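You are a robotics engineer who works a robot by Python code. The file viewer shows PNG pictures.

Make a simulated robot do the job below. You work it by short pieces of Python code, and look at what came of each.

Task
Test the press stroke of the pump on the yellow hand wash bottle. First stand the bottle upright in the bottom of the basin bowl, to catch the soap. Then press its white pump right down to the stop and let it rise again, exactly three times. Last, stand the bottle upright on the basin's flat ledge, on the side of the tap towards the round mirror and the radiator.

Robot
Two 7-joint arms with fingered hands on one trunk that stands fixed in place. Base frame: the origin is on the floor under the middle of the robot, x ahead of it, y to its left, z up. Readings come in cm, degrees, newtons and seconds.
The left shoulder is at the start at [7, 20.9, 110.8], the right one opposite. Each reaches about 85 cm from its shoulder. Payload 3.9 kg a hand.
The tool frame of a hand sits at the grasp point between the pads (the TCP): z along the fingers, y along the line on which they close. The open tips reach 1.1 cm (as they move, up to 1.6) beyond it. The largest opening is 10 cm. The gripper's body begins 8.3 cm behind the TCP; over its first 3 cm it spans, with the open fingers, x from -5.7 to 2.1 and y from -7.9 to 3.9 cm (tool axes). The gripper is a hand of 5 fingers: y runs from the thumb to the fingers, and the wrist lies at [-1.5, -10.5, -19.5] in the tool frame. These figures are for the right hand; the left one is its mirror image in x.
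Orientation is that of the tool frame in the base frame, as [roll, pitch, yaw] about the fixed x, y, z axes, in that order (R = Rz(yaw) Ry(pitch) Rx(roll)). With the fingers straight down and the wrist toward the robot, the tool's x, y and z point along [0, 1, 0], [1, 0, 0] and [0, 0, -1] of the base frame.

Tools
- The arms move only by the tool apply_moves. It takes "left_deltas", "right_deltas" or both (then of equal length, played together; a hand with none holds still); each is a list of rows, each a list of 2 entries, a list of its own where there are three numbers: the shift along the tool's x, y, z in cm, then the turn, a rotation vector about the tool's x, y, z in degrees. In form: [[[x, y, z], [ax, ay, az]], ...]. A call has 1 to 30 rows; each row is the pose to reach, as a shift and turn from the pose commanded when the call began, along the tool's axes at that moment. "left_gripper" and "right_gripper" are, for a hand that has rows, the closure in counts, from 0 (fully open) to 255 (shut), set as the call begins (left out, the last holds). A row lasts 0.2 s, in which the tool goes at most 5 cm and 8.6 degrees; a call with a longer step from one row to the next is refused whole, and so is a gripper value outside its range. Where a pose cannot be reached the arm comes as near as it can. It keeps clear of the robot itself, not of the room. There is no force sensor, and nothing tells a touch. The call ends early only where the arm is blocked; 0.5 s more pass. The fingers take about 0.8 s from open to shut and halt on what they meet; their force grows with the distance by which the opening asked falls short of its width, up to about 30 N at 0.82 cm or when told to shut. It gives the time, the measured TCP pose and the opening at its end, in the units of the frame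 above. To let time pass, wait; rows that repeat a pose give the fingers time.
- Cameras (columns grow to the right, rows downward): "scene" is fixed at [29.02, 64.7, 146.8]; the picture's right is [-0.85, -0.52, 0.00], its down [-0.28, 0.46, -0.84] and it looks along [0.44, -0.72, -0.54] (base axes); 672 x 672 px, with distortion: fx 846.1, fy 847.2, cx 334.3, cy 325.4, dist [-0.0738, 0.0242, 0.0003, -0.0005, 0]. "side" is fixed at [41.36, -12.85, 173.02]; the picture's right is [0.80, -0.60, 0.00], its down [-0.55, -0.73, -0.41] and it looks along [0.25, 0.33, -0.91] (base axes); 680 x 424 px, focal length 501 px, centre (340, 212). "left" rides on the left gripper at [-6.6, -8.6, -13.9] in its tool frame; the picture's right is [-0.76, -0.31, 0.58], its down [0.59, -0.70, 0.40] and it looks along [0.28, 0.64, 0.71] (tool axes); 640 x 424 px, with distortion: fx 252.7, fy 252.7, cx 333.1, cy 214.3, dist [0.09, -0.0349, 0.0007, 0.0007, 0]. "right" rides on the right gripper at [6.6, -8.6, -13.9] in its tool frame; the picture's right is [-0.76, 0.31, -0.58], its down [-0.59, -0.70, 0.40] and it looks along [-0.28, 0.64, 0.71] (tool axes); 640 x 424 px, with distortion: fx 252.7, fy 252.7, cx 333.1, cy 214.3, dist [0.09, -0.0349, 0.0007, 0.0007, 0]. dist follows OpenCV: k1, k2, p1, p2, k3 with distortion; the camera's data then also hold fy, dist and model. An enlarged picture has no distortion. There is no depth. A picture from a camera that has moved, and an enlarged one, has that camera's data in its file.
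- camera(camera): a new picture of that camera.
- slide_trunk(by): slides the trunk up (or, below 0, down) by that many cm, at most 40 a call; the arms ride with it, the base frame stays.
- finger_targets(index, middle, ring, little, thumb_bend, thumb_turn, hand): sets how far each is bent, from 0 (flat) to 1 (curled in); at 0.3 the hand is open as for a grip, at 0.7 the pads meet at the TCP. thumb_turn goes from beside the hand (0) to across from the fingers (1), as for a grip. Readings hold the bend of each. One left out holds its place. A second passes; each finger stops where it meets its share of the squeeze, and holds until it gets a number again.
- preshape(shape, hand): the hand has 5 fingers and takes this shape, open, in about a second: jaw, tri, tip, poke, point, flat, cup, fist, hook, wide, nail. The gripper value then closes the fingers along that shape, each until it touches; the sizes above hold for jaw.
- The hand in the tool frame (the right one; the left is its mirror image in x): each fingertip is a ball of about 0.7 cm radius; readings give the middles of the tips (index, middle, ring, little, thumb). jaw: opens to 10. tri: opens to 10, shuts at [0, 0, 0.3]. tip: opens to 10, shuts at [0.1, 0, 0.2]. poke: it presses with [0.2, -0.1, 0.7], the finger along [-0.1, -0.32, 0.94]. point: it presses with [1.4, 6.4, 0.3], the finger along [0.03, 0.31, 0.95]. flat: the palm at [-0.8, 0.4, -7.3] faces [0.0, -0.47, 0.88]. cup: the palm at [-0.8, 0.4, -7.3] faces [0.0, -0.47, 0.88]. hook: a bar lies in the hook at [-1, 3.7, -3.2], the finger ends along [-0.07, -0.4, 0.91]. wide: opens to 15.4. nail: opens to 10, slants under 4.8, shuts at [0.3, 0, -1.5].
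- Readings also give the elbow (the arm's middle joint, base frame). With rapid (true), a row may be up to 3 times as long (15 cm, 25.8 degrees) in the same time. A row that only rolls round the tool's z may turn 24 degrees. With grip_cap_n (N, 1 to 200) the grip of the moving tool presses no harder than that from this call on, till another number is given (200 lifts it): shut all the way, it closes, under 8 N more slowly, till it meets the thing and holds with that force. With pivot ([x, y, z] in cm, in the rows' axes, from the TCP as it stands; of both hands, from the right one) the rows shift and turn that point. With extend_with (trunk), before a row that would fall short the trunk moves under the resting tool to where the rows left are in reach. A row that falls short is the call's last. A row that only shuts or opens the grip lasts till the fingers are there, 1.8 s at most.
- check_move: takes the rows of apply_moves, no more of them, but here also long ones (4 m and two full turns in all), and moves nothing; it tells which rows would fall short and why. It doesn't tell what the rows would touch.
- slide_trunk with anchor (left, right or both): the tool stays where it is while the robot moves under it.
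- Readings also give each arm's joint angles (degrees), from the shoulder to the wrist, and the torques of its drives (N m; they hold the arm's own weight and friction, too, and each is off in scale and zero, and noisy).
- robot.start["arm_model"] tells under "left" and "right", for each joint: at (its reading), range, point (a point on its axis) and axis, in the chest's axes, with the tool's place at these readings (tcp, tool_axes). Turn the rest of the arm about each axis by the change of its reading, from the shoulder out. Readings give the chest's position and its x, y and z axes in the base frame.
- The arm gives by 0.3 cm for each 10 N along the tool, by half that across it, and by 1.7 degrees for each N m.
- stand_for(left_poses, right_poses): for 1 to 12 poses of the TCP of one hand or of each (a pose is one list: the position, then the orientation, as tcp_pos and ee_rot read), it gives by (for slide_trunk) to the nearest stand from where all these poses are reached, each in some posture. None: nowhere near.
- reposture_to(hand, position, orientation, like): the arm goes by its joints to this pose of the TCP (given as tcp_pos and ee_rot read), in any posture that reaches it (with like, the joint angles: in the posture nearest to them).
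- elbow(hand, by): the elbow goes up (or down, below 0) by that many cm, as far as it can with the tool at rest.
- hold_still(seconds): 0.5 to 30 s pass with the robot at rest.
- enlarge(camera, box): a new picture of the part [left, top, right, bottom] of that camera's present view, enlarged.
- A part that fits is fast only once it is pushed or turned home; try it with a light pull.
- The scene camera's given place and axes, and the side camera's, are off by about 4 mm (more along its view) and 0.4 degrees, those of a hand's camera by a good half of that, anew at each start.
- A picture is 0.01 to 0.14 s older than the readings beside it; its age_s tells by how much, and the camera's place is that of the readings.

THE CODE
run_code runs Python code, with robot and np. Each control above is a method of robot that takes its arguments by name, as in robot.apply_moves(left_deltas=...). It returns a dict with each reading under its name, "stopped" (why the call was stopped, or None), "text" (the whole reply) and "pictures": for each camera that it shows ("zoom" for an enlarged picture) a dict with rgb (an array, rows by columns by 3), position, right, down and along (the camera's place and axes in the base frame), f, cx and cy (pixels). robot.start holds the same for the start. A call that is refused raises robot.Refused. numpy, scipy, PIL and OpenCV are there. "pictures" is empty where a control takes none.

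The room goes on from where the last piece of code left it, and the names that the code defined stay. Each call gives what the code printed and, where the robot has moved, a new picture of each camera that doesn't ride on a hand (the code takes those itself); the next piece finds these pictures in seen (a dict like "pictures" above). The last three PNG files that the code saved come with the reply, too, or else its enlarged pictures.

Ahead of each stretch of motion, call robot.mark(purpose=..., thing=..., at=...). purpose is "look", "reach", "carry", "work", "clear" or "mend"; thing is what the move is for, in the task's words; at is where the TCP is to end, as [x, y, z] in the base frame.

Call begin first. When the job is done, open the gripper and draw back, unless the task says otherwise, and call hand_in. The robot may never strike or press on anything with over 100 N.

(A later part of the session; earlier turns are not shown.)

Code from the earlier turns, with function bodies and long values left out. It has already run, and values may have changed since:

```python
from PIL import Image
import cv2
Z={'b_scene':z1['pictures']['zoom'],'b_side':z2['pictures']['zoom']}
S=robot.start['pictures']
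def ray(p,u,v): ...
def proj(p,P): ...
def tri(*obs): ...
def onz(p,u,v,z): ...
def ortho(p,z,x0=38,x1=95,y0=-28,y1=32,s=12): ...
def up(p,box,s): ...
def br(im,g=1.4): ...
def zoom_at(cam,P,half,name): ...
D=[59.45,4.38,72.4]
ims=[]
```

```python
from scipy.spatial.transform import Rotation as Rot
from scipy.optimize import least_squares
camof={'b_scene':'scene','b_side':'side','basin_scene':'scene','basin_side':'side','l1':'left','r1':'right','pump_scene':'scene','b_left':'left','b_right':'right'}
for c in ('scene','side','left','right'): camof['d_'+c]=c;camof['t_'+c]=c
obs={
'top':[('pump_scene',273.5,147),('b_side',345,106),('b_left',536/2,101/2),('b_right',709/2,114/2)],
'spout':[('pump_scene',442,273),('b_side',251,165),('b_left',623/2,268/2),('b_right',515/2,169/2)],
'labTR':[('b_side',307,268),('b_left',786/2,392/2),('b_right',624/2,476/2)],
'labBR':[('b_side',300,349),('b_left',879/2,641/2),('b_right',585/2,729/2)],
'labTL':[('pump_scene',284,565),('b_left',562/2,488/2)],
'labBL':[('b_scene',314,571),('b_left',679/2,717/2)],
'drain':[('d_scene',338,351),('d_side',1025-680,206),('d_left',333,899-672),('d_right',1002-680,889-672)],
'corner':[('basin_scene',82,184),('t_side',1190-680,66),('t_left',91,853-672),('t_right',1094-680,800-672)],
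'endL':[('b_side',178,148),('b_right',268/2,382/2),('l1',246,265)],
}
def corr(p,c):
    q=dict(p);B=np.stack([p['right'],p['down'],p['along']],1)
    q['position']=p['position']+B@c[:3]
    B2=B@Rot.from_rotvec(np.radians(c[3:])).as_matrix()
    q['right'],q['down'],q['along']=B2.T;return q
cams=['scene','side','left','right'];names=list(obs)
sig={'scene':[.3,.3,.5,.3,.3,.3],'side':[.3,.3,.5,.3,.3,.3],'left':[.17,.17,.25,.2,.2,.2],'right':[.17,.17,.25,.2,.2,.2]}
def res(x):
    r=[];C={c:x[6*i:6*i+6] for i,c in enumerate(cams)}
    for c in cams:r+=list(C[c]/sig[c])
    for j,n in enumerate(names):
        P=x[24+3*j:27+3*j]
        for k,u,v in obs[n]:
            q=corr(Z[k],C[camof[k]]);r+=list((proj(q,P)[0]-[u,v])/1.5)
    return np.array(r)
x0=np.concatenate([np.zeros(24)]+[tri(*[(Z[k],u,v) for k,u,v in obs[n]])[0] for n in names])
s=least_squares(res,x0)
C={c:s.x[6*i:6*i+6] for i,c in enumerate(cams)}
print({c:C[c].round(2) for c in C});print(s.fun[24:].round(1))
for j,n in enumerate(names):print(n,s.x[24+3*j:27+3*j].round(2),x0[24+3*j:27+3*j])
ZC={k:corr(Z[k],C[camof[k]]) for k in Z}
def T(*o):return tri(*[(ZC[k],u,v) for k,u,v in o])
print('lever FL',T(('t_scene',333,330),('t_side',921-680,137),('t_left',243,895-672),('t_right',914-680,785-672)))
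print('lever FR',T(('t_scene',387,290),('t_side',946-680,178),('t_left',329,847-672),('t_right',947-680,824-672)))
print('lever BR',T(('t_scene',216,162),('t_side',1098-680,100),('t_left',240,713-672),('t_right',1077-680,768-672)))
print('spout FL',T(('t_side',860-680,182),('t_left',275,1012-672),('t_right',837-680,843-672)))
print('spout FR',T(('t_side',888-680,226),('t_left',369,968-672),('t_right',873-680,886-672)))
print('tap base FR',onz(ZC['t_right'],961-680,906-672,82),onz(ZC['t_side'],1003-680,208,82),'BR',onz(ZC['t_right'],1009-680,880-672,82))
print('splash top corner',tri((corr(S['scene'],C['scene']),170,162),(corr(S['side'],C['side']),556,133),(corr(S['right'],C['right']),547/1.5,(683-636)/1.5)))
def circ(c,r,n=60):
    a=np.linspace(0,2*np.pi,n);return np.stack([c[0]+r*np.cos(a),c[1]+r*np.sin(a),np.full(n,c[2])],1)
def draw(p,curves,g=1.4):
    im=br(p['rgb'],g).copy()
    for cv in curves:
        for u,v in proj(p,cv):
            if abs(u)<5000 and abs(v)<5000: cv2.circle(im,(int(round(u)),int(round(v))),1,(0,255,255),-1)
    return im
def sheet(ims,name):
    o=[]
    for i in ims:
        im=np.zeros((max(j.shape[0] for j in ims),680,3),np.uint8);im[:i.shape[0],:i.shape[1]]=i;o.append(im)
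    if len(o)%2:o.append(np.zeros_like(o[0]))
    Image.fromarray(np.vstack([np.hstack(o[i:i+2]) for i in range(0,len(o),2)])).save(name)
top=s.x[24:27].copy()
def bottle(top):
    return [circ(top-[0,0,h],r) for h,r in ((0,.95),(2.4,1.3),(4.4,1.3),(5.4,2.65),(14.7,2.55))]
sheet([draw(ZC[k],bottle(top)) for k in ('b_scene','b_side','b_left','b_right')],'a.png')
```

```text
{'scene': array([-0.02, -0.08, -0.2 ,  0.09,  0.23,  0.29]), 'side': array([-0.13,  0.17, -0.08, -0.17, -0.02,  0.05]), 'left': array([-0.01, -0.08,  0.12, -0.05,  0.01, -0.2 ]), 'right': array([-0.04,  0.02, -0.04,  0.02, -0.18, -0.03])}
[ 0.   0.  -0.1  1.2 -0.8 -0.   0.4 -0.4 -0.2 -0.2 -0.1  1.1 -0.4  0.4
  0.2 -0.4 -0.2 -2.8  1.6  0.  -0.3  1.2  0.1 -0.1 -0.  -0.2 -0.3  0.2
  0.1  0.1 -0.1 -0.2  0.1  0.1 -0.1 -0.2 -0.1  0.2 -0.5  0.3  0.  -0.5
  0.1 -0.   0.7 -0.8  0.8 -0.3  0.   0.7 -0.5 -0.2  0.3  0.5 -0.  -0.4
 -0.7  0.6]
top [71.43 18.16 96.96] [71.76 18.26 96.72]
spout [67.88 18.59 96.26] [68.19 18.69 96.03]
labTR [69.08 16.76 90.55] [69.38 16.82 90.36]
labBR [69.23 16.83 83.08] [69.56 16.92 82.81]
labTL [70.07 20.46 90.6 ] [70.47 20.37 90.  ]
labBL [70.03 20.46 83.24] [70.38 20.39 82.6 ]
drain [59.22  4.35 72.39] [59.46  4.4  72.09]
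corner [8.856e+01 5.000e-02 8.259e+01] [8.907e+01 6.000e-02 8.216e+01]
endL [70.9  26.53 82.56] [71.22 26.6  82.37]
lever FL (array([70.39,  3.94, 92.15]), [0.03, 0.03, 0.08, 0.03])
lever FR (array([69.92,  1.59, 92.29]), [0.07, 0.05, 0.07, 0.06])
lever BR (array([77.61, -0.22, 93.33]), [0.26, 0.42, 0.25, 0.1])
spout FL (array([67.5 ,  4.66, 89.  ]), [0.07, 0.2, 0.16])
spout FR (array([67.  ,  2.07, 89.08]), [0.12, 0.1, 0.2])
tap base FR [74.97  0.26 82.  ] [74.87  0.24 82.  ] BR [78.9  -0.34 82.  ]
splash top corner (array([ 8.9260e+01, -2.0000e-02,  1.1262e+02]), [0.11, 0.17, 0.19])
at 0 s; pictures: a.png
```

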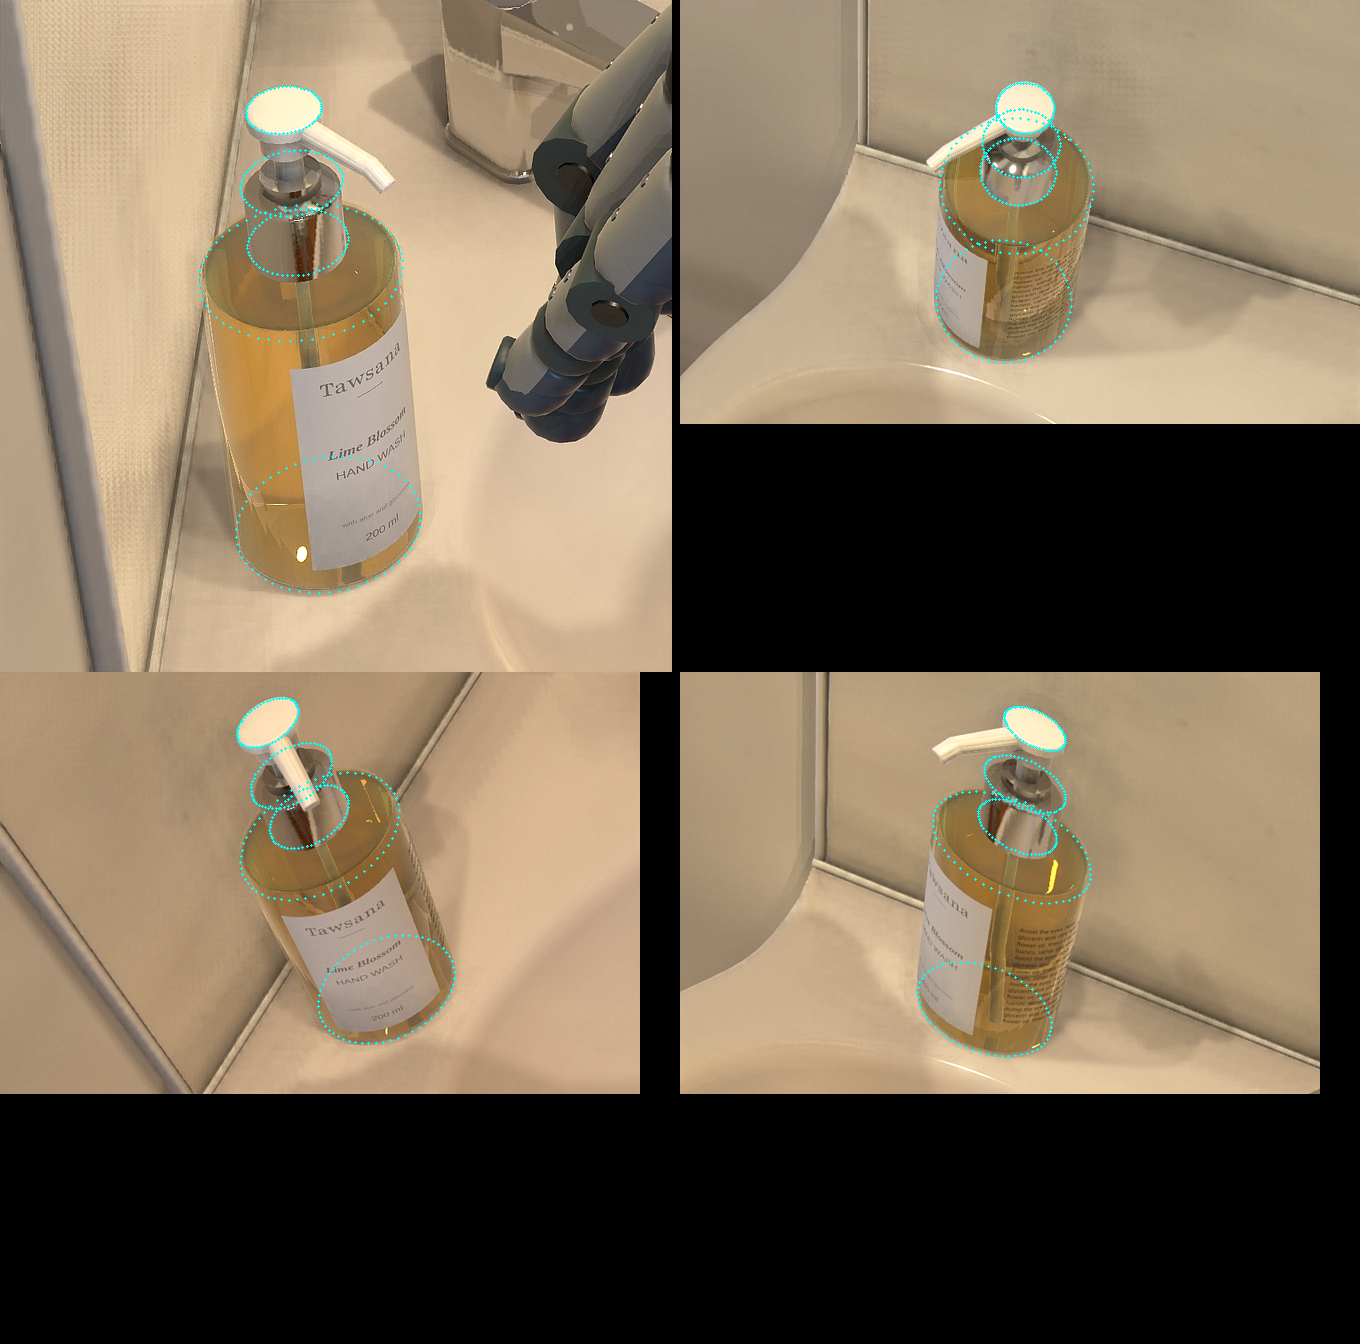

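```python
from scipy.spatial.transform import Slerp
AM=robot.start['arm_model']['left']
def fk(q,chest=(0,0,110.88),full=False):
    R=np.eye(3);t=np.zeros(3);pts=[]
    for i in range(7):
        p=np.array(AM['point'][i]);a=np.array(AM['axis'][i]);a/=np.linalg.norm(a)
        pts.append(R@p+t+chest)
        Ri=Rot.from_rotvec(a*np.radians(q[i]-AM['at'][i])).as_matrix()
        t=t+R@(p-Ri@p);R=R@Ri
    P=R@np.array(AM['tcp'])+t+chest;M=R@np.array(AM['tool_axes']).T
    return (P,M,np.array(pts)) if full else (P,M)
def ori(psi,phi):
    a,b=np.radians([psi,phi]);z=np.array([np.cos(b)*np.cos(a),np.cos(b)*np.sin(a),-np.sin(b)]);y=np.array([-np.sin(a),np.cos(a),0])
    return np.stack([np.cross(y,z),y,z],1)
def eul(M):return Rot.from_matrix(M).as_euler('xyz',degrees=True)
def mat(e):return Rot.from_euler('xyz',e,degrees=True).as_matrix()
lo,hi=np.array(AM['range']).T
def ik(P,M,q0,w=0.004,chest=(0,0,110.88)):
    def f(q):
        p,m=fk(q,chest);return np.concatenate([p-P,Rot.from_matrix(m@M.T).as_rotvec(degrees=True)*0.5,w*(q-q0)])
    s=least_squares(f,np.clip(q0,lo+.1,hi-.1),bounds=(lo,hi));return s.x,np.linalg.norm(s.fun[:6])
def rows_from(P0,M0,poses):
    return [[(M0.T@(np.array(P)-P0)).round(3).tolist(),Rot.from_matrix(M0.T@M).as_rotvec(degrees=True).round(3).tolist()] for P,M in poses]
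def seg(A,B,n):
    sl=Slerp([0,1],Rot.from_matrix([A[1],B[1]]))
    return [(np.array(A[0])*(1-t)+np.array(B[0])*t,sl(t).as_matrix()) for t in np.linspace(0,1,n+1)[1:]]
st=robot.start
P0=np.array(st['left_tcp_pos']);M0=mat(st['left_ee_rot']);q0=np.array(st['left_joint angles'])
for psi,phi in ((20,50),(10,50),(20,55),(30,50)):
    G=(np.array([71.45,18.18,89.6]),ori(psi,phi))
    pre=(G[0]-G[1][:,2]*10,G[1])
    path=seg((P0,M0),pre,14)+seg(pre,G,4)
    q=q0.copy()
    for P,M in path:q,e=ik(P,M,q)
    print(psi,phi,q.round(0),round(e,2),fk(q,full=True)[2][[3,5]].round(1).tolist())
    r=robot.check_move(left_deltas=rows_from(P0,M0,path));print(r['text'])
print(r.keys())
```

```text
20 50 [111. -23. -14.  49. -10. -73. 172.] 3.57 [[33.1, 10.3, 117.8], [64.3, 6.0, 105.5]]
left hand would fall short: row 12, 13, 14, 15, 16, 17, 18 (row 12: the arm would meet the robot's body; short by 2.1 cm and 8.0 degrees; another posture of the arm reaches the last pose; with extend_with the robot looks for a place from which the rows are in reach)
left fingertips at the last pose, as now bent (base frame): [[70.0, 23.5, 89.9], [68.9, 23.4, 88.5], [67.4, 22.9, 87.8], [65.2, 21.7, 88.4], [73.6, 12.8, 89.3]]
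10 50 [119. -23.  -8.  64. -25. -59. 172.] 2.04 [[31.7, 10.0, 121.3], [61.1, 6.6, 104.9]]
left hand would fall short: row 12, 13, 14, 15, 16, 17, 18 (row 12: the arm would meet the robot's body; short by 0.5 cm and 2.0 degrees; another posture of the arm reaches the last pose; with extend_with the robot looks for a place from which the rows are in reach)
left fingertips at the last pose, as now bent (base frame): [[70.9, 23.7, 89.9], [69.9, 23.7, 88.5], [68.3, 23.6, 87.8], [65.9, 22.7, 88.4], [72.6, 12.5, 89.3]]
20 55 [110. -23. -13.  47.  -7. -78. 172.] 1.78 [[33.1, 10.2, 117.5], [64.4, 5.3, 105.6]]
left hand would fall short: row 13, 14, 15, 16, 17, 18 (row 13: the arm would meet the robot's body; short by 2.2 cm and 8.0 degrees; another posture of the arm reaches the last pose; with extend_with the robot looks for a place from which the rows are in reach)
left fingertips at the last pose, as now bent (base frame): [[70.0, 23.6, 89.9], [68.9, 23.4, 88.6], [67.3, 22.9, 88.0], [65.2, 21.7, 88.8], [73.6, 12.8, 89.3]]
30 50 [  72.  -23. -147.   25.  127. -109.  172.] 3.22 [[33.6, 11.1, 104.8], [66.8, 4.6, 104.3]]
left hand would fall short: row 11, 12, 13, 14, 15, 16, 17, 18 (row 11: the arm would meet the robot's body; short by 1.3 cm and 5.0 degrees; another posture of the arm reaches the last pose; with extend_with the robot looks for a place from which the rows are in reach)
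left fingertips at the last pose, as now bent (base frame): [[69.1, 23.2, 89.9], [68.1, 22.9, 88.5], [66.7, 22.2, 87.8], [64.7, 20.6, 88.4], [74.5, 13.3, 89.3]]
dict_keys(['stopped', 'text', 'left hand would fall short', 'left fingertips at the last pose, as now bent (base frame)', 'pictures'])
at 0 s; pictures: scene, side
```

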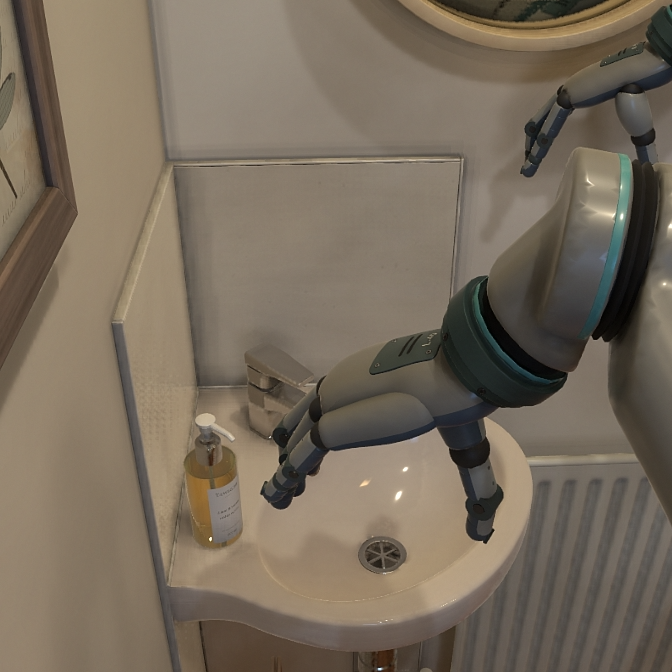

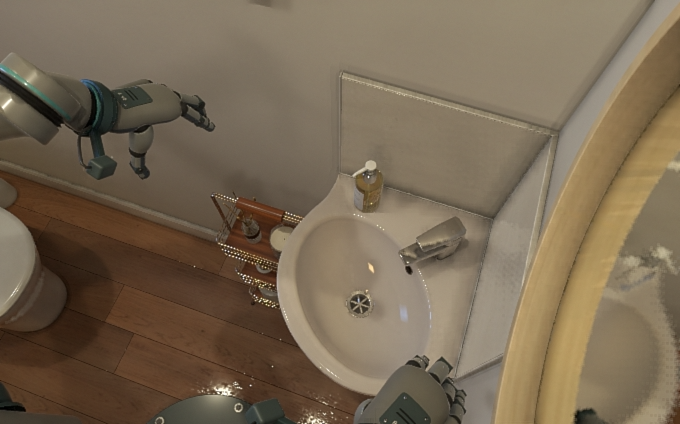

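```python
AMS=robot.start['arm_model']
def fk(h,q,chest=(0,0,110.88),full=False):
    AM=AMS[h];R=np.eye(3);t=np.zeros(3);pts=[]
    for i in range(7):
        p=np.array(AM['point'][i]);a=np.array(AM['axis'][i]);a/=np.linalg.norm(a)
        pts.append(R@p+t+chest)
        Ri=Rot.from_rotvec(a*np.radians(q[i]-AM['at'][i])).as_matrix()
        t=t+R@(p-Ri@p);R=R@Ri
    P=R@np.array(AM['tcp'])+t+chest;M=R@np.array(AM['tool_axes']).T
    return (P,M,np.array(pts)) if full else (P,M)
def ik(h,P,M,q0,w=0.004,chest=(0,0,110.88)):
    def f(q):
        p,m=fk(h,q,chest);return np.concatenate([p-P,Rot.from_matrix(m@M.T).as_rotvec(degrees=True)*0.5,w*(q-q0)])
    s=least_squares(f,np.clip(q0,lo+.1,hi-.1),bounds=(lo,hi));return s.x,np.linalg.norm(s.fun[:6])
def ori(h,psi,phi):
    a,b=np.radians([psi,phi]);z=np.array([np.cos(b)*np.cos(a),np.cos(b)*np.sin(a),-np.sin(b)]);y=np.array([-np.sin(a),np.cos(a),0])*(1 if h=='left' else -1)
    return np.stack([np.cross(y,z),y,z],1)
CR=np.array([88.9,0,0]);nL=np.array([-0.832,-0.555,0]);nR=np.array([-0.555,0.832,0])
dL=lambda P:(np.array(P)-CR)@nL
dR=lambda P:(np.array(P)-CR)@nR
def pose(r,h):return np.array(r[h+'_tcp_pos']),mat(r[h+'_ee_rot'])
def sim(h,r,path,every=3):
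    q=np.array(r[h+'_joint angles'])
    for i,(P,M) in enumerate(path):
        q,e=ik(h,P,M,q,chest=r['chest position'])
        if i%every==every-1 or i==len(path)-1:
            pts=fk(h,q,r['chest position'],full=True)[2];print(i+1,q.round(0),round(e,2),'elbow',pts[3].round(0),'wall',dR(pts[3]).round(0),'wrist',pts[5].round(0))
A=pose(st,'right')
for psi,phi in ((45,45),(55,45),(50,50)):
    G=(np.array([71.45,18.18,89.4]),ori('right',psi,phi))
    pre=(G[0]-G[1][:,2]*10,G[1])
    L=(G[0]+[-1.5,-1,4],G[1]);B1=(np.array([59.2,4.35,90]),ori('right',psi,phi));B=(np.array([59.2,4.35,79.6]),B1[1])
    path=seg(A,pre,12)+seg(pre,G,3)+seg(G,L,3)+seg(L,B1,6)+seg(B1,B,3)
    print(psi,phi);sim('right',st,path)
    print(robot.check_move(right_deltas=rows_from(*A,path))['text'])
A=pose(st,'left')
G=(np.array([59.2,4.35,79.6]),ori('left',-70,47));pre=(G[0]-G[1][:,2]*10,G[1]);L=(G[0]+[0,0,13],G[1]);E1=(np.array([69,-8,92]),ori('left',-58,47));E=(np.array([69,-8,89.4]),E1[1])
path=seg(A,pre,12)+seg(pre,G,3)+seg(G,L,3)+seg(L,E1,6)+seg(E1,E,3)
sim('left',st,path);print(robot.check_move(left_deltas=rows_from(*A,path))['text'])
```

```text
45 45
3 [163.  32.  41. 115. -58. -56.  90.] 0.0 elbow [ 17. -35. 134.] wall 11.0 wrist [ 40. -11. 129.]
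6 [156.  14.  38. 110. -73. -42. 122.] 0.0 elbow [ 21. -26. 136.] wall 16.0 wrist [ 43.  -5. 122.]
9 [147.  -4.  36.  99. -84. -39. 156.] 0.0 elbow [ 24. -17. 134.] wall 21.0 wrist [ 46.   2. 116.]
12 [135. -23.  29.  78. -75. -40. 172.] 0.94 elbow [ 27.  -8. 128.] wall 27.0 wrist [ 49.  10. 110.]
15 [105. -23.  39.  48. -90. -53. 168.] 0.0 elbow [ 33.  -8. 115.] wall 25.0 wrist [ 54.  15. 102.]
18 [114. -19.  42.  60. -88. -55. 171.] 0.0 elbow [ 32. -10. 120.] wall 24.0 wrist [ 52.  14. 106.]
21 [134. -23.  27.  81. -76. -36. 172.] 3.23 elbow [ 27.  -8. 127.] wall 27.0 wrist [ 49.   8. 107.]
24 [147. -23.  23.  99. -75. -25. 172.] 6.0 elbow [ 24.  -9. 131.] wall 29.0 wrist [ 45.   3. 108.]
27 [126. -23.  19.  86. -80. -29. 172.] 9.08 elbow [ 30.  -9. 124.] wall 26.0 wrist [49.  3. 99.]
every row is in reach
right fingertips at the last pose, as now bent (base frame): [[63.4, 0.8, 79.9], [62.8, 0.0, 78.4], [61.8, -1.0, 77.5], [59.7, -2.6, 77.9], [55.2, 8.6, 79.2]]
55 45
3 [161.  34.  41. 114. -57. -55.  86.] 0.0 elbow [ 17. -35. 134.] wall 10.0 wrist [ 41. -12. 129.]
6 [154.  19.  38. 109. -72. -40. 112.] 0.0 elbow [ 21. -28. 135.] wall 14.0 wrist [ 44.  -6. 122.]
9 [144.   3.  36.  99. -90. -33. 147.] 0.0 elbow [ 26. -21. 133.] wall 18.0 wrist [ 47.  -0. 116.]
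12 [ 126.   -5.   42.   82. -101.  -44.  172.] 0.01 elbow [ 31. -16. 126.] wall 18.0 wrist [ 50.   6. 109.]
15 [106. -17.  41.  54. -99. -42. 163.] 0.0 elbow [ 33. -10. 116.] wall 22.0 wrist [ 54.  12. 102.]
18 [115. -14.  43.  65. -97. -44. 165.] 0.0 elbow [ 33. -12. 120.] wall 21.0 wrist [ 53.  11. 106.]
21 [ 102.   13.   66.   91. -121.  -68.  172.] 0.0 elbow [ 35. -25. 116.] wall 9.0 wrist [ 47.   5. 104.]
24 [  91.   31.   76.  110. -129.  -80.  172.] 0.0 elbow [ 33. -33. 110.] wall 3.0 wrist [ 42.  -2. 103.]
27 [  73.   29.   78.  102. -147.  -75.  172.] 0.0 elbow [ 32. -32. 102.] wall 4.0 wrist [42. -2. 92.]
every row is in reach
right fingertips at the last pose, as now bent (base frame): [[63.9, 1.6, 79.9], [63.6, 0.7, 78.4], [62.7, -0.5, 77.5], [60.9, -2.4, 77.9], [54.5, 7.9, 79.2]]
50 50
3 [162.  32.  41. 113. -56. -57.  87.] 0.0 elbow [ 17. -34. 134.] wall 11.0 wrist [ 41. -11. 129.]
6 [155.  15.  39. 107. -68. -43. 113.] 0.0 elbow [ 21. -26. 135.] wall 16.0 wrist [ 44.  -5. 123.]
9 [146.  -3.  36.  95. -75. -37. 141.] 0.0 elbow [ 25. -17. 133.] wall 21.0 wrist [ 47.   2. 117.]
12 [133. -19.  32.  76. -74. -39. 161.] 0.0 elbow [ 28. -10. 127.] wall 25.0 wrist [ 50.  10. 111.]
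15 [106. -23.  37.  47. -82. -49. 155.] 0.0 elbow [ 32.  -8. 116.] wall 25.0 wrist [ 55.  14. 103.]
18 [115. -19.  40.  58. -81. -50. 158.] 0.0 elbow [ 32. -10. 120.] wall 24.0 wrist [ 53.  13. 107.]
21 [ 105.    8.   65.   87. -109.  -74.  172.] 0.01 elbow [ 35. -22. 117.] wall 11.0 wrist [ 48.   7. 106.]
24 [  87.   28.   82.  107. -121.  -92.  172.] 0.0 elbow [ 34. -32. 109.] wall 4.0 wrist [ 42.   1. 104.]
27 [  72.   26.   81.  100. -139.  -86.  172.] 0.0 elbow [ 33. -31. 102.] wall 6.0 wrist [42.  1. 94.]
every row is in reach
right fingertips at the last pose, as now bent (base frame): [[63.7, 1.2, 79.8], [63.2, 0.3, 78.4], [62.2, -0.9, 77.7], [60.2, -2.6, 78.3], [54.9, 8.3, 79.2]]
3 [143.  85.  60. 127. -71. -89.  83.] 0.0 elbow [ 11.  49. 114.] wall 84.0 wrist [ 37.  29. 124.]
6 [134.  81.  55. 129. -88. -68.  92.] 0.0 elbow [ 13.  49. 114.] wall 83.0 wrist [ 39.  27. 116.]
9 [ 121.   73.   52.  127. -112.  -49.  111.] 0.0 elbow [ 17.  48. 115.] wall 80.0 wrist [ 40.  24. 109.]
12 [ 101.   63.   59.  120. -142.  -39.  140.] 0.0 elbow [ 22.  45. 112.] wall 75.0 wrist [ 42.  21. 100.]
15 [  86.   47.   65.  107. -155.  -43.  155.] 0.0 elbow [ 29.  40. 108.] wall 67.0 wrist [44. 14. 93.]
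18 [ 105.   51.   65.  116. -128.  -47.  141.] 0.0 elbow [ 27.  42. 115.] wall 69.0 wrist [ 44.  14. 106.]
21 [ 102.   34.   68.  102. -125.  -55.  152.] 0.0 elbow [ 32.  35. 115.] wall 60.0 wrist [ 48.   7. 106.]
24 [  98.   17.   70.   83. -120.  -60.  155.] 0.0 elbow [ 35.  26. 114.] wall 52.0 wrist [ 52.  -1. 105.]
27 [  96.   16.   69.   82. -124.  -58.  157.] 0.0 elbow [ 35.  26. 113.] wall 51.0 wrist [ 52.  -1. 103.]
every row is in reach
left fingertips at the last pose, as now bent (base frame): [[73.9, -5.4, 89.7], [73.5, -4.5, 88.3], [72.8, -3.1, 87.4], [71.1, -1.2, 87.9], [64.2, -11.2, 89.1]]
at 0 s; pictures: scene, side
```

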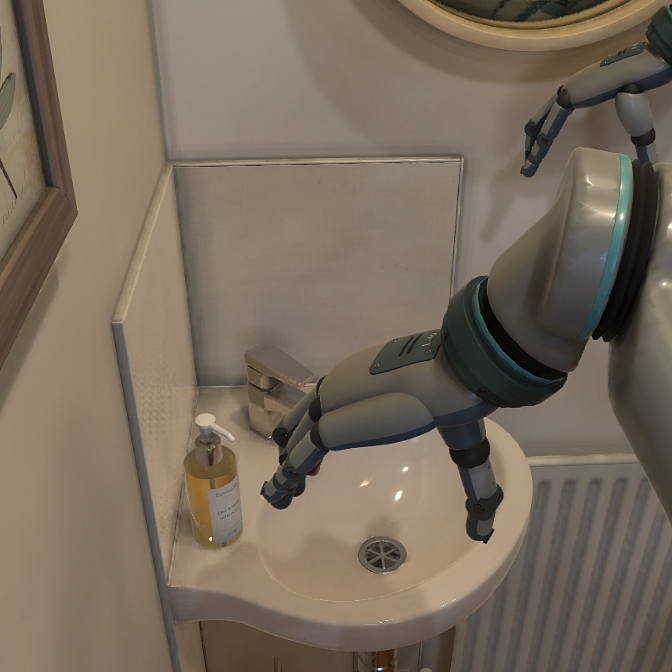

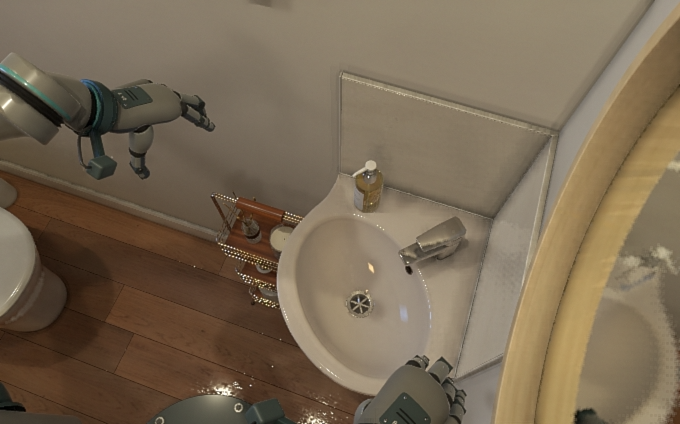

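```python
def onplane(p,u,v,P0,n):
    o,d=ray(p,u,v);return (o+d*((P0-o)@n)/(d@n)).round(1)
SC={k:corr(S[k],C[k]) for k in S}
for uv in ((520,50),(400,3),(660,20),(462,158),(530,458),(640,455)):
    print(uv,onplane(SC['scene'],*uv,CR,nR),onplane(SC['scene'],*uv,CR+3*nR,nR))
def family(h,P,M,chest=(0,0,110.88),n=60):
    rng=np.random.default_rng(0);out=[]
    for i in range(n):
        q0=rng.uniform(lo,hi);q,e=ik(h,P,M,q0,w=0.002,chest=chest)
        if e<0.05:
            el=fk(h,q,chest,full=True)[2][3];out.append((q,el))
    return out
import time
t=time.time()
for P,psi,phi in (([59.2,4.35,79.6],60,50),([59.2,4.35,79.6],80,55),([59.2,4.35,79.6],100,55),([71.45,18.18,89.4],55,50)):
    F=family('right',np.array(P),ori('right',psi,phi),n=50)
    print(P,psi,phi)
    for q,el in sorted(F,key=lambda a:(np.sign(a[0][5]),a[1][2])):print('  ',q.round(0),el.round(0),dR(el).round(0))
print(time.time()-t)
```

```text
(520, 50) [ 58.2 -20.5 124.3] [ 57.2 -17.6 125.1]
(400, 3) [ 68.7 -13.5 129.1] [ 67.3 -10.8 129.7]
(660, 20) [ 46.3 -28.4 127.4] [ 45.7 -25.2 128.1]
(462, 158) [ 62.5 -17.6 112.6] [ 61.3 -14.8 113.8]
(530, 458) [ 51.6 -24.9  68.5] [ 50.9 -21.8  71.2]
(640, 455) [ 38.5 -33.6  68.3] [ 38.2 -30.2  71. ]
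[59.2, 4.35, 79.6] 60 50
   [  34.   22.  124.  102. -156.  -78.  129.] [ 24. -30.  89.] 11.0
   [  43.   27.  113.  102. -152.  -78.  137.] [ 26. -32.  92.] 8.0
   [  74.   30.   79.  102. -143.  -72.  161.] [ 32. -33. 103.] 4.0
   [  88.   26.   64.  102. -140.  -67.  172.] [ 34. -31. 109.] 5.0
   [  88.   26.   64.  102. -140.  -67.  172.] [ 34. -31. 109.] 5.0
   [ 105.   15.   45.  102. -137.  -59. -172.] [ 35. -26. 116.] 8.0
   [ 105.   15.   45.  102. -137.  -59. -172.] [ 35. -26. 116.] 8.0
   [ 105.   15.   45.  102. -137.  -59. -172.] [ 35. -26. 116.] 8.0
   [ 118.   -4.   27.  102. -138.  -47. -150.] [ 33. -17. 122.] 16.0
   [ 121.  -10.   23.  102. -140.  -44. -143.] [ 32. -15. 123.] 19.0
   [ 126.  -23.   15.  102. -145.  -38. -127.] [ 30.  -9. 124.] 25.0
   [ 126.  -23.   15.  102. -145.  -38. -127.] [ 30.  -9. 124.] 25.0
   [ 37.  24. 120. 102. -19.  78. -93.] [ 25. -30.  90.] 10.0
   [ 40.  26. 117. 102. -18.  78. -90.] [ 26. -31.  91.] 9.0
   [ 41.  26. 116. 102. -17.  78. -89.] [ 26. -31.  91.] 9.0
   [ 50.  29. 106. 102. -13.  77. -80.] [ 28. -32.  94.] 7.0
   [ 66.  31.  88. 102.  -6.  74. -66.] [ 31. -33. 100.] 5.0
   [ 69.  31.  85. 102.  -5.  73. -63.] [ 32. -33. 101.] 4.0
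   [ 70.  30.  84. 102.  -4.  73. -62.] [ 32. -33. 102.] 4.0
   [ 81.  28.  72. 102.   0.  70. -52.] [ 33. -32. 106.] 4.0
   [ 86.  27.  66. 102.   3.  68. -47.] [ 34. -31. 108.] 4.0
   [ 92.  24.  60. 102.   5.  66. -41.] [ 34. -30. 110.] 5.0
   [ 92.  24.  59. 102.   6.  65. -40.] [ 34. -30. 110.] 5.0
   [ 96.  22.  55. 102.   7.  64. -36.] [ 35. -29. 112.] 6.0
   [ 99.  19.  51. 102.   9.  62. -31.] [ 35. -28. 113.] 6.0
   [114.   3.  33. 102.  16.  51.  -5.] [ 34. -21. 121.] 13.0
   [126. -23.  15. 102.  15.  38.  34.] [ 30.  -9. 124.] 25.0
   [126. -23.  15. 102.  15.  38.  34.] [ 30.  -9. 124.] 25.0
   [126. -23.  15. 102.  15.  38.  34.] [ 30.  -9. 124.] 25.0
   [126. -23.  15. 102.  15.  38.  34.] [ 30.  -9. 124.] 25.0
   [126. -23.  15. 102.  15.  38.  34.] [ 30.  -9. 124.] 25.0
   [126. -23.  15. 102.  15.  38.  34.] [ 30.  -9. 124.] 25.0
[59.2, 4.35, 79.6] 80 55
   [  45.   30.  117.   99. -138.  -63.  104.] [ 26. -33.  93.] 7.0
   [  54.   33.  106.   99. -137.  -59.  111.] [ 28. -34.  96.] 5.0
   [  76.   34.   81.   99. -137.  -50.  128.] [ 32. -35. 104.] 3.0
   [  85.   32.   70.   99. -138.  -46.  135.] [ 33. -34. 108.] 3.0
   [ 102.   23.   49.   99. -143.  -37.  156.] [ 34. -30. 115.] 5.0
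   [ 115.    8.   30.   99. -158.  -30. -172.] [ 34. -23. 121.] 11.0
   [ 115.    8.   30.   99. -158.  -30. -172.] [ 34. -23. 121.] 11.0
   [ 115.    8.   30.   99. -158.  -30. -172.] [ 34. -23. 121.] 11.0
   [ 119.    2.   25.   99. -164.  -28. -159.] [ 34. -21. 122.] 14.0
   [  36.   26.  127.   99.    4.   67. -120.] [ 25. -31.  90.] 10.0
   [  44.   30.  118.   99.    7.   63. -110.] [ 26. -33.  93.] 7.0
   [  50.   32.  111.   99.   10.   61. -104.] [ 28. -34.  95.] 6.0
   [ 65.  35.  94.  99.  14.  55. -90.] [ 30. -35. 100.] 4.0
   [ 67.  35.  91.  99.  15.  54. -88.] [ 30. -35. 101.] 3.0
   [ 68.  35.  90.  99.  15.  54. -87.] [ 30. -35. 101.] 3.0
   [ 76.  34.  81.  99.  17.  50. -79.] [ 32. -35. 104.] 3.0
   [ 80.  34.  76.  99.  18.  48. -74.] [ 32. -34. 106.] 3.0
   [ 83.  33.  73.  99.  18.  47. -71.] [ 32. -34. 107.] 3.0
   [ 88.  31.  67.  99.  18.  45. -65.] [ 33. -34. 109.] 3.0
   [100.  25.  52.  99.  18.  39. -47.] [ 34. -31. 114.] 5.0
   [117.   5.  28.  99.   5.  29.  -1.] [ 34. -22. 122.] 12.0
   [117.   4.  27.  99.   4.  29.   1.] [ 34. -22. 122.] 13.0
   [121.  -3.  22.  99.  -4.  28.  18.] [ 33. -18. 123.] 16.0
   [122.  -6.  20.  99.  -7.  28.  24.] [ 33. -17. 124.] 17.0
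   [122.  -6.  19.  99.  -7.  28.  25.] [ 33. -17. 124.] 17.0
   [126. -23.   8.  99. -25.  31.  60.] [ 30.  -9. 124.] 25.0
   [126. -23.   8.  99. -25.  31.  60.] [ 30.  -9. 124.] 25.0
   [126. -23.   8.  99. -25.  31.  60.] [ 30.  -9. 124.] 25.0
   [126. -23.   8.  99. -25.  31.  60.] [ 30.  -9. 124.] 25.0
[59.2, 4.35, 79.6] 100 55
   [  46.   31.  120.   91. -114.  -53.   65.] [ 27. -33.  94.] 7.0
   [  74.   36.   85.   91. -111.  -32.   79.] [ 31. -35. 104.] 3.0
   [  88.   33.   67.   91. -114.  -22.   89.] [ 33. -34. 109.] 3.0
   [  99.   28.   52.   91. -126.  -13.  107.] [ 34. -32. 113.] 4.0
   [ 102.   25.   47.   91. -137.  -10.  121.] [ 34. -31. 115.] 5.0
   [ 117.    2.   19.   91.  126.  -20. -108.] [ 34. -21. 122.] 13.0
   [121. -23.  -2.  91. 134. -42. -77.] [ 31. -10. 122.] 24.0
   [  35.   23.  137.   91.   29.   63. -156.] [ 24. -30.  90.] 11.0
   [  52.   33.  114.   91.   42.   48. -138.] [ 28. -34.  96.] 5.0
   [  53.   33.  112.   91.   42.   48. -137.] [ 28. -34.  96.] 5.0
   [  67.   36.   94.   91.   49.   38. -125.] [ 30. -35. 101.] 3.0
   [  69.   36.   92.   91.   50.   36. -123.] [ 30. -35. 102.] 3.0
   [  88.   33.   66.   91.   55.   22. -102.] [ 33. -34. 109.] 3.0
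   [  89.   33.   66.   91.   55.   21. -102.] [ 33. -34. 109.] 3.0
   [  89.   33.   66.   91.   55.   21. -102.] [ 33. -34. 109.] 3.0
   [ 91.  32.  62.  91.  54.  19. -97.] [ 33. -34. 110.] 3.0
   [103.  24.  45.  91.  33.   9. -57.] [ 34. -31. 115.] 5.0
   [105.  22.  43.  91.  24.   8. -45.] [ 34. -30. 116.] 5.0
   [109.  18.  36.  91. -19.   7.   4.] [ 34. -28. 118.] 7.0
   [110.  16.  34.  91. -32.   8.  19.] [ 34. -27. 118.] 8.0
   [111.  15.  33.  91. -34.   8.  21.] [ 34. -27. 119.] 8.0
   [111.  15.  33.  91. -34.   9.  21.] [ 34. -27. 119.] 8.0
   [111.  15.  33.  91. -35.   9.  22.] [ 34. -27. 119.] 8.0
   [111.  15.  33.  91. -37.   9.  26.] [ 34. -27. 119.] 8.0
   [116.   7.  24.  91. -60.  16.  54.] [ 34. -23. 121.] 11.0
   [116.   6.  23.  91. -61.  16.  55.] [ 34. -23. 121.] 12.0
   [121. -23.  -2.  91. -68.  42.  81.] [ 31. -10. 122.] 24.0
   [121. -23.  -2.  91. -68.  42.  81.] [ 31. -10. 122.] 24.0
   [121. -18.   2.  91. -69.  38.  79.] [ 32. -12. 123.] 22.0
[71.45, 18.18, 89.4] 55 50
   [  75.   -9.  102.   50. -136.  -72.  138.] [ 34. -14. 104.] 19.0
   [  87.   -8.   80.   50. -119.  -65.  145.] [ 35. -14. 109.] 18.0
   [  93.  -10.   68.   50. -110.  -59.  148.] [ 35. -13. 111.] 19.0
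   [109. -23.  32.  50. -80. -40. 151.] [ 32.  -8. 117.] 25.0
   [109. -23.  32.  50. -80. -40. 151.] [ 32.  -8. 117.] 25.0
   [109. -23.  32.  50. -80. -40. 151.] [ 32.  -8. 117.] 25.0
   [109. -23.  32.  50. -80. -40. 151.] [ 32.  -8. 117.] 25.0
   [ 63. -14. 124.  50. -17.  75. -95.] [ 32. -12. 100.] 22.0
   [ 63. -13. 124.  50. -16.  75. -95.] [ 32. -12. 100.] 22.0
   [ 66. -12. 117.  50. -10.  74. -91.] [ 33. -13. 101.] 21.0
   [ 75.  -9. 102.  50.   5.  72. -82.] [ 34. -14. 104.] 19.0
   [ 75.  -9. 101.  50.   5.  71. -82.] [ 34. -14. 104.] 19.0
   [ 75.  -9. 101.  50.   6.  71. -81.] [ 34. -14. 104.] 19.0
   [ 76.  -8. 100.  50.   6.  71. -81.] [ 34. -14. 104.] 19.0
   [ 84.  -8.  85.  50.  21.  66. -72.] [ 35. -14. 108.] 18.0
   [ 90.  -9.  74.  50.  32.  62. -67.] [ 35. -13. 110.] 19.0
   [ 94. -11.  67.  50.  39.  59. -63.] [ 35. -13. 111.] 19.0
   [ 99. -13.  57.  50.  50.  54. -58.] [ 34. -12. 113.] 20.0
   [100. -14.  55.  50.  52.  53. -57.] [ 34. -12. 114.] 21.0
   [103. -17.  47.  50.  61.  49. -54.] [ 34. -11. 115.] 22.0
   [104. -17.  46.  50.  62.  48. -54.] [ 34. -10. 115.] 22.0
   [105. -18.  44.  50.  65.  47. -53.] [ 33. -10. 116.] 22.0
   [105. -19.  42.  50.  67.  46. -53.] [ 33. -10. 116.] 23.0
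   [109. -23.  33.  50.  79.  40. -50.] [ 32.  -8. 117.] 25.0
   [109. -23.  33.  50.  79.  40. -50.] [ 32.  -8. 117.] 25.0
   [109. -23.  32.  50.  79.  40. -50.] [ 32.  -8. 117.] 25.0
   [109. -23.  32.  50.  79.  40. -50.] [ 32.  -8. 117.] 25.0
28.793726682662964
at 0 s; pictures: none, as the robot has not moved
```

```python
A=pose(st,'left')
for psi,phi in ((-15,65),(-20,65),(-25,60)):
    G=(np.array([71.45,18.18,93.7]),ori('left',psi,phi));pre=(G[0]-G[1][:,2]*9,G[1])
    L=(G[0]+[-1,-1,3],G[1]);B1=(np.array([59.2,4.35,93]),ori('left',-45,phi));B=(np.array([59.2,4.35,84]),B1[1])
    L2=(B[0]+[0,0,12],B[1]);E1=(np.array([69,-8,96]),ori('left',-75,phi));E=(np.array([69,-8,93.7]),E1[1])
    path=seg(A,pre,9)+seg(pre,G,3)+seg(G,L,1)+seg(L,B1,5)+seg(B1,B,3)+seg(B,L2,3)+seg(L2,E1,4)+seg(E1,E,2)
    print(psi,phi);sim('left',st,path);print(robot.check_move(left_deltas=rows_from(*A,path))['text'])
ax=np.array([71.43,18.16,96.96])
cur=[circ(ax-[0,0,h],r,50) for h,r in ((0.05,.95),(1.2,.6),(2.1,.75),(2.65,1.22),(4.55,1.24),(5.2,2.55))]
im1=draw(up(ZC['pump_scene'],(110,80,500,530),2),[]) ;im2=draw(up(ZC['pump_scene'],(110,80,500,530),2),cur)
Image.fromarray(np.hstack([im1,im2])).save('a.png')
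sheet([draw(ZC['d_'+k],[circ([59.22,4.35,72.65],2.7),circ([59.22,4.35,72.65],2.0)]) for k in cams],'b.png')
```

```text
-15 65
3 [142.  70.  60. 118. -73. -98. 107.] 0.0 elbow [ 16.  47. 120.] wall 80.0 wrist [ 41.  25. 127.]
6 [134.  50.  57. 106. -78. -95. 140.] 0.0 elbow [ 23.  41. 124.] wall 71.0 wrist [ 48.  18. 123.]
9 [124.  28.  55.  85. -73. -97. 165.] 0.0 elbow [ 30.  32. 124.] wall 60.0 wrist [ 56.  11. 119.]
12 [113.  22.  53.  74. -80. -88. 164.] 0.0 elbow [ 33.  29. 120.] wall 56.0 wrist [ 59.  11. 111.]
15 [119.  26.  55.  92. -83. -88. 166.] 0.0 elbow [ 31.  31. 123.] wall 58.0 wrist [ 53.   7. 112.]
18 [120.  27.  57. 108. -93. -82. 165.] 0.0 elbow [ 31.  32. 123.] wall 59.0 wrist [ 45.   4. 110.]
21 [ 110.   24.   52.  105. -105.  -78.  172.] 0.0 elbow [ 33.  30. 118.] wall 56.0 wrist [ 45.   4. 101.]
24 [122.  28.  59. 108. -88. -84. 162.] 0.0 elbow [ 30.  32. 124.] wall 59.0 wrist [ 45.   4. 113.]
27 [110.  18.  67.  83. -93. -64. 126.] 0.0 elbow [ 34.  27. 120.] wall 53.0 wrist [ 53.  -0. 113.]
30 [104.  12.  69.  72. -93. -57. 112.] 0.0 elbow [ 35.  24. 117.] wall 50.0 wrist [ 56.  -1. 111.]
every row is in reach
left fingertips at the last pose, as now bent (base frame): [[74.4, -7.1, 93.9], [74.3, -5.7, 92.8], [73.9, -4.0, 92.4], [73.0, -2.0, 93.7], [63.4, -9.6, 93.3]]
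-20 65
3 [142.  71.  60. 118. -73. -97. 105.] 0.0 elbow [ 15.  47. 119.] wall 80.0 wrist [ 41.  26. 127.]
6 [134.  52.  57. 107. -80. -93. 135.] 0.0 elbow [ 22.  42. 123.] wall 72.0 wrist [ 48.  19. 123.]
9 [124.  32.  56.  87. -77. -93. 159.] 0.0 elbow [ 29.  34. 124.] wall 61.0 wrist [ 55.  13. 119.]
12 [113.  25.  54.  77. -84. -84. 159.] 0.0 elbow [ 33.  31. 120.] wall 57.0 wrist [ 59.  12. 111.]
15 [119.  28.  56.  94. -86. -86. 163.] 0.0 elbow [ 31.  32. 122.] wall 59.0 wrist [ 52.   8. 112.]
18 [119.  27.  57. 108. -93. -82. 165.] 0.0 elbow [ 31.  32. 123.] wall 59.0 wrist [ 45.   4. 110.]
21 [ 110.   24.   52.  105. -105.  -78.  172.] 0.0 elbow [ 33.  30. 118.] wall 56.0 wrist [ 45.   4. 101.]
24 [122.  28.  59. 108. -88. -84. 162.] 0.0 elbow [ 30.  32. 124.] wall 59.0 wrist [ 45.   4. 113.]
27 [110.  18.  67.  83. -93. -64. 126.] 0.0 elbow [ 34.  27. 120.] wall 53.0 wrist [ 53.  -0. 113.]
30 [104.  12.  69.  72. -93. -57. 112.] 0.0 elbow [ 35.  24. 117.] wall 50.0 wrist [ 56.  -1. 111.]
every row is in reach
left fingertips at the last pose, as now bent (base frame): [[74.4, -7.1, 93.9], [74.3, -5.7, 92.8], [73.9, -4.0, 92.4], [73.0, -2.0, 93.7], [63.4, -9.6, 93.3]]
-25 60
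3 [142.  73.  61. 119. -74. -95. 102.] 0.0 elbow [ 15.  48. 118.] wall 81.0 wrist [ 40.  27. 126.]
6 [134.  57.  58. 111. -85. -88. 131.] 0.0 elbow [ 21.  44. 122.] wall 74.0 wrist [ 46.  21. 122.]
9 [124.  39.  56.  95. -87. -86. 158.] 0.0 elbow [ 28.  37. 123.] wall 65.0 wrist [ 53.  15. 118.]
12 [113.  31.  55.  84. -94. -78. 160.] 0.0 elbow [ 32.  33. 120.] wall 60.0 wrist [ 57.  13. 110.]
15 [118.  32.  56.  98. -94. -81. 164.] 0.0 elbow [ 30.  34. 122.] wall 61.0 wrist [ 51.   9. 111.]
18 [118.  30.  57. 111. -99. -81. 169.] 0.0 elbow [ 31.  33. 122.] wall 60.0 wrist [ 44.   5. 109.]
21 [  96.   33.   66.  108. -115.  -86.  172.] 0.0 elbow [ 33.  34. 112.] wall 60.0 wrist [ 44.   5. 100.]
24 [108.  36.  73. 111. -98. -93. 165.] 0.0 elbow [ 31.  35. 118.] wall 62.0 wrist [ 44.   5. 112.]
27 [ 100.   23.   79.   87. -103.  -68.  128.] 0.0 elbow [ 34.  30. 115.] wall 55.0 wrist [ 53.   1. 112.]
30 [  96.   17.   80.   75. -103.  -59.  113.] 0.0 elbow [ 35.  26. 113.] wall 52.0 wrist [ 56.  -0. 110.]
every row is in reach
left fingertips at the last pose, as now bent (base frame): [[74.4, -7.0, 93.9], [74.3, -5.8, 92.7], [74.0, -4.1, 92.2], [73.0, -2.0, 93.3], [63.4, -9.6, 93.4]]
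at 0 s; pictures: scene, side, a.png, b.png
```

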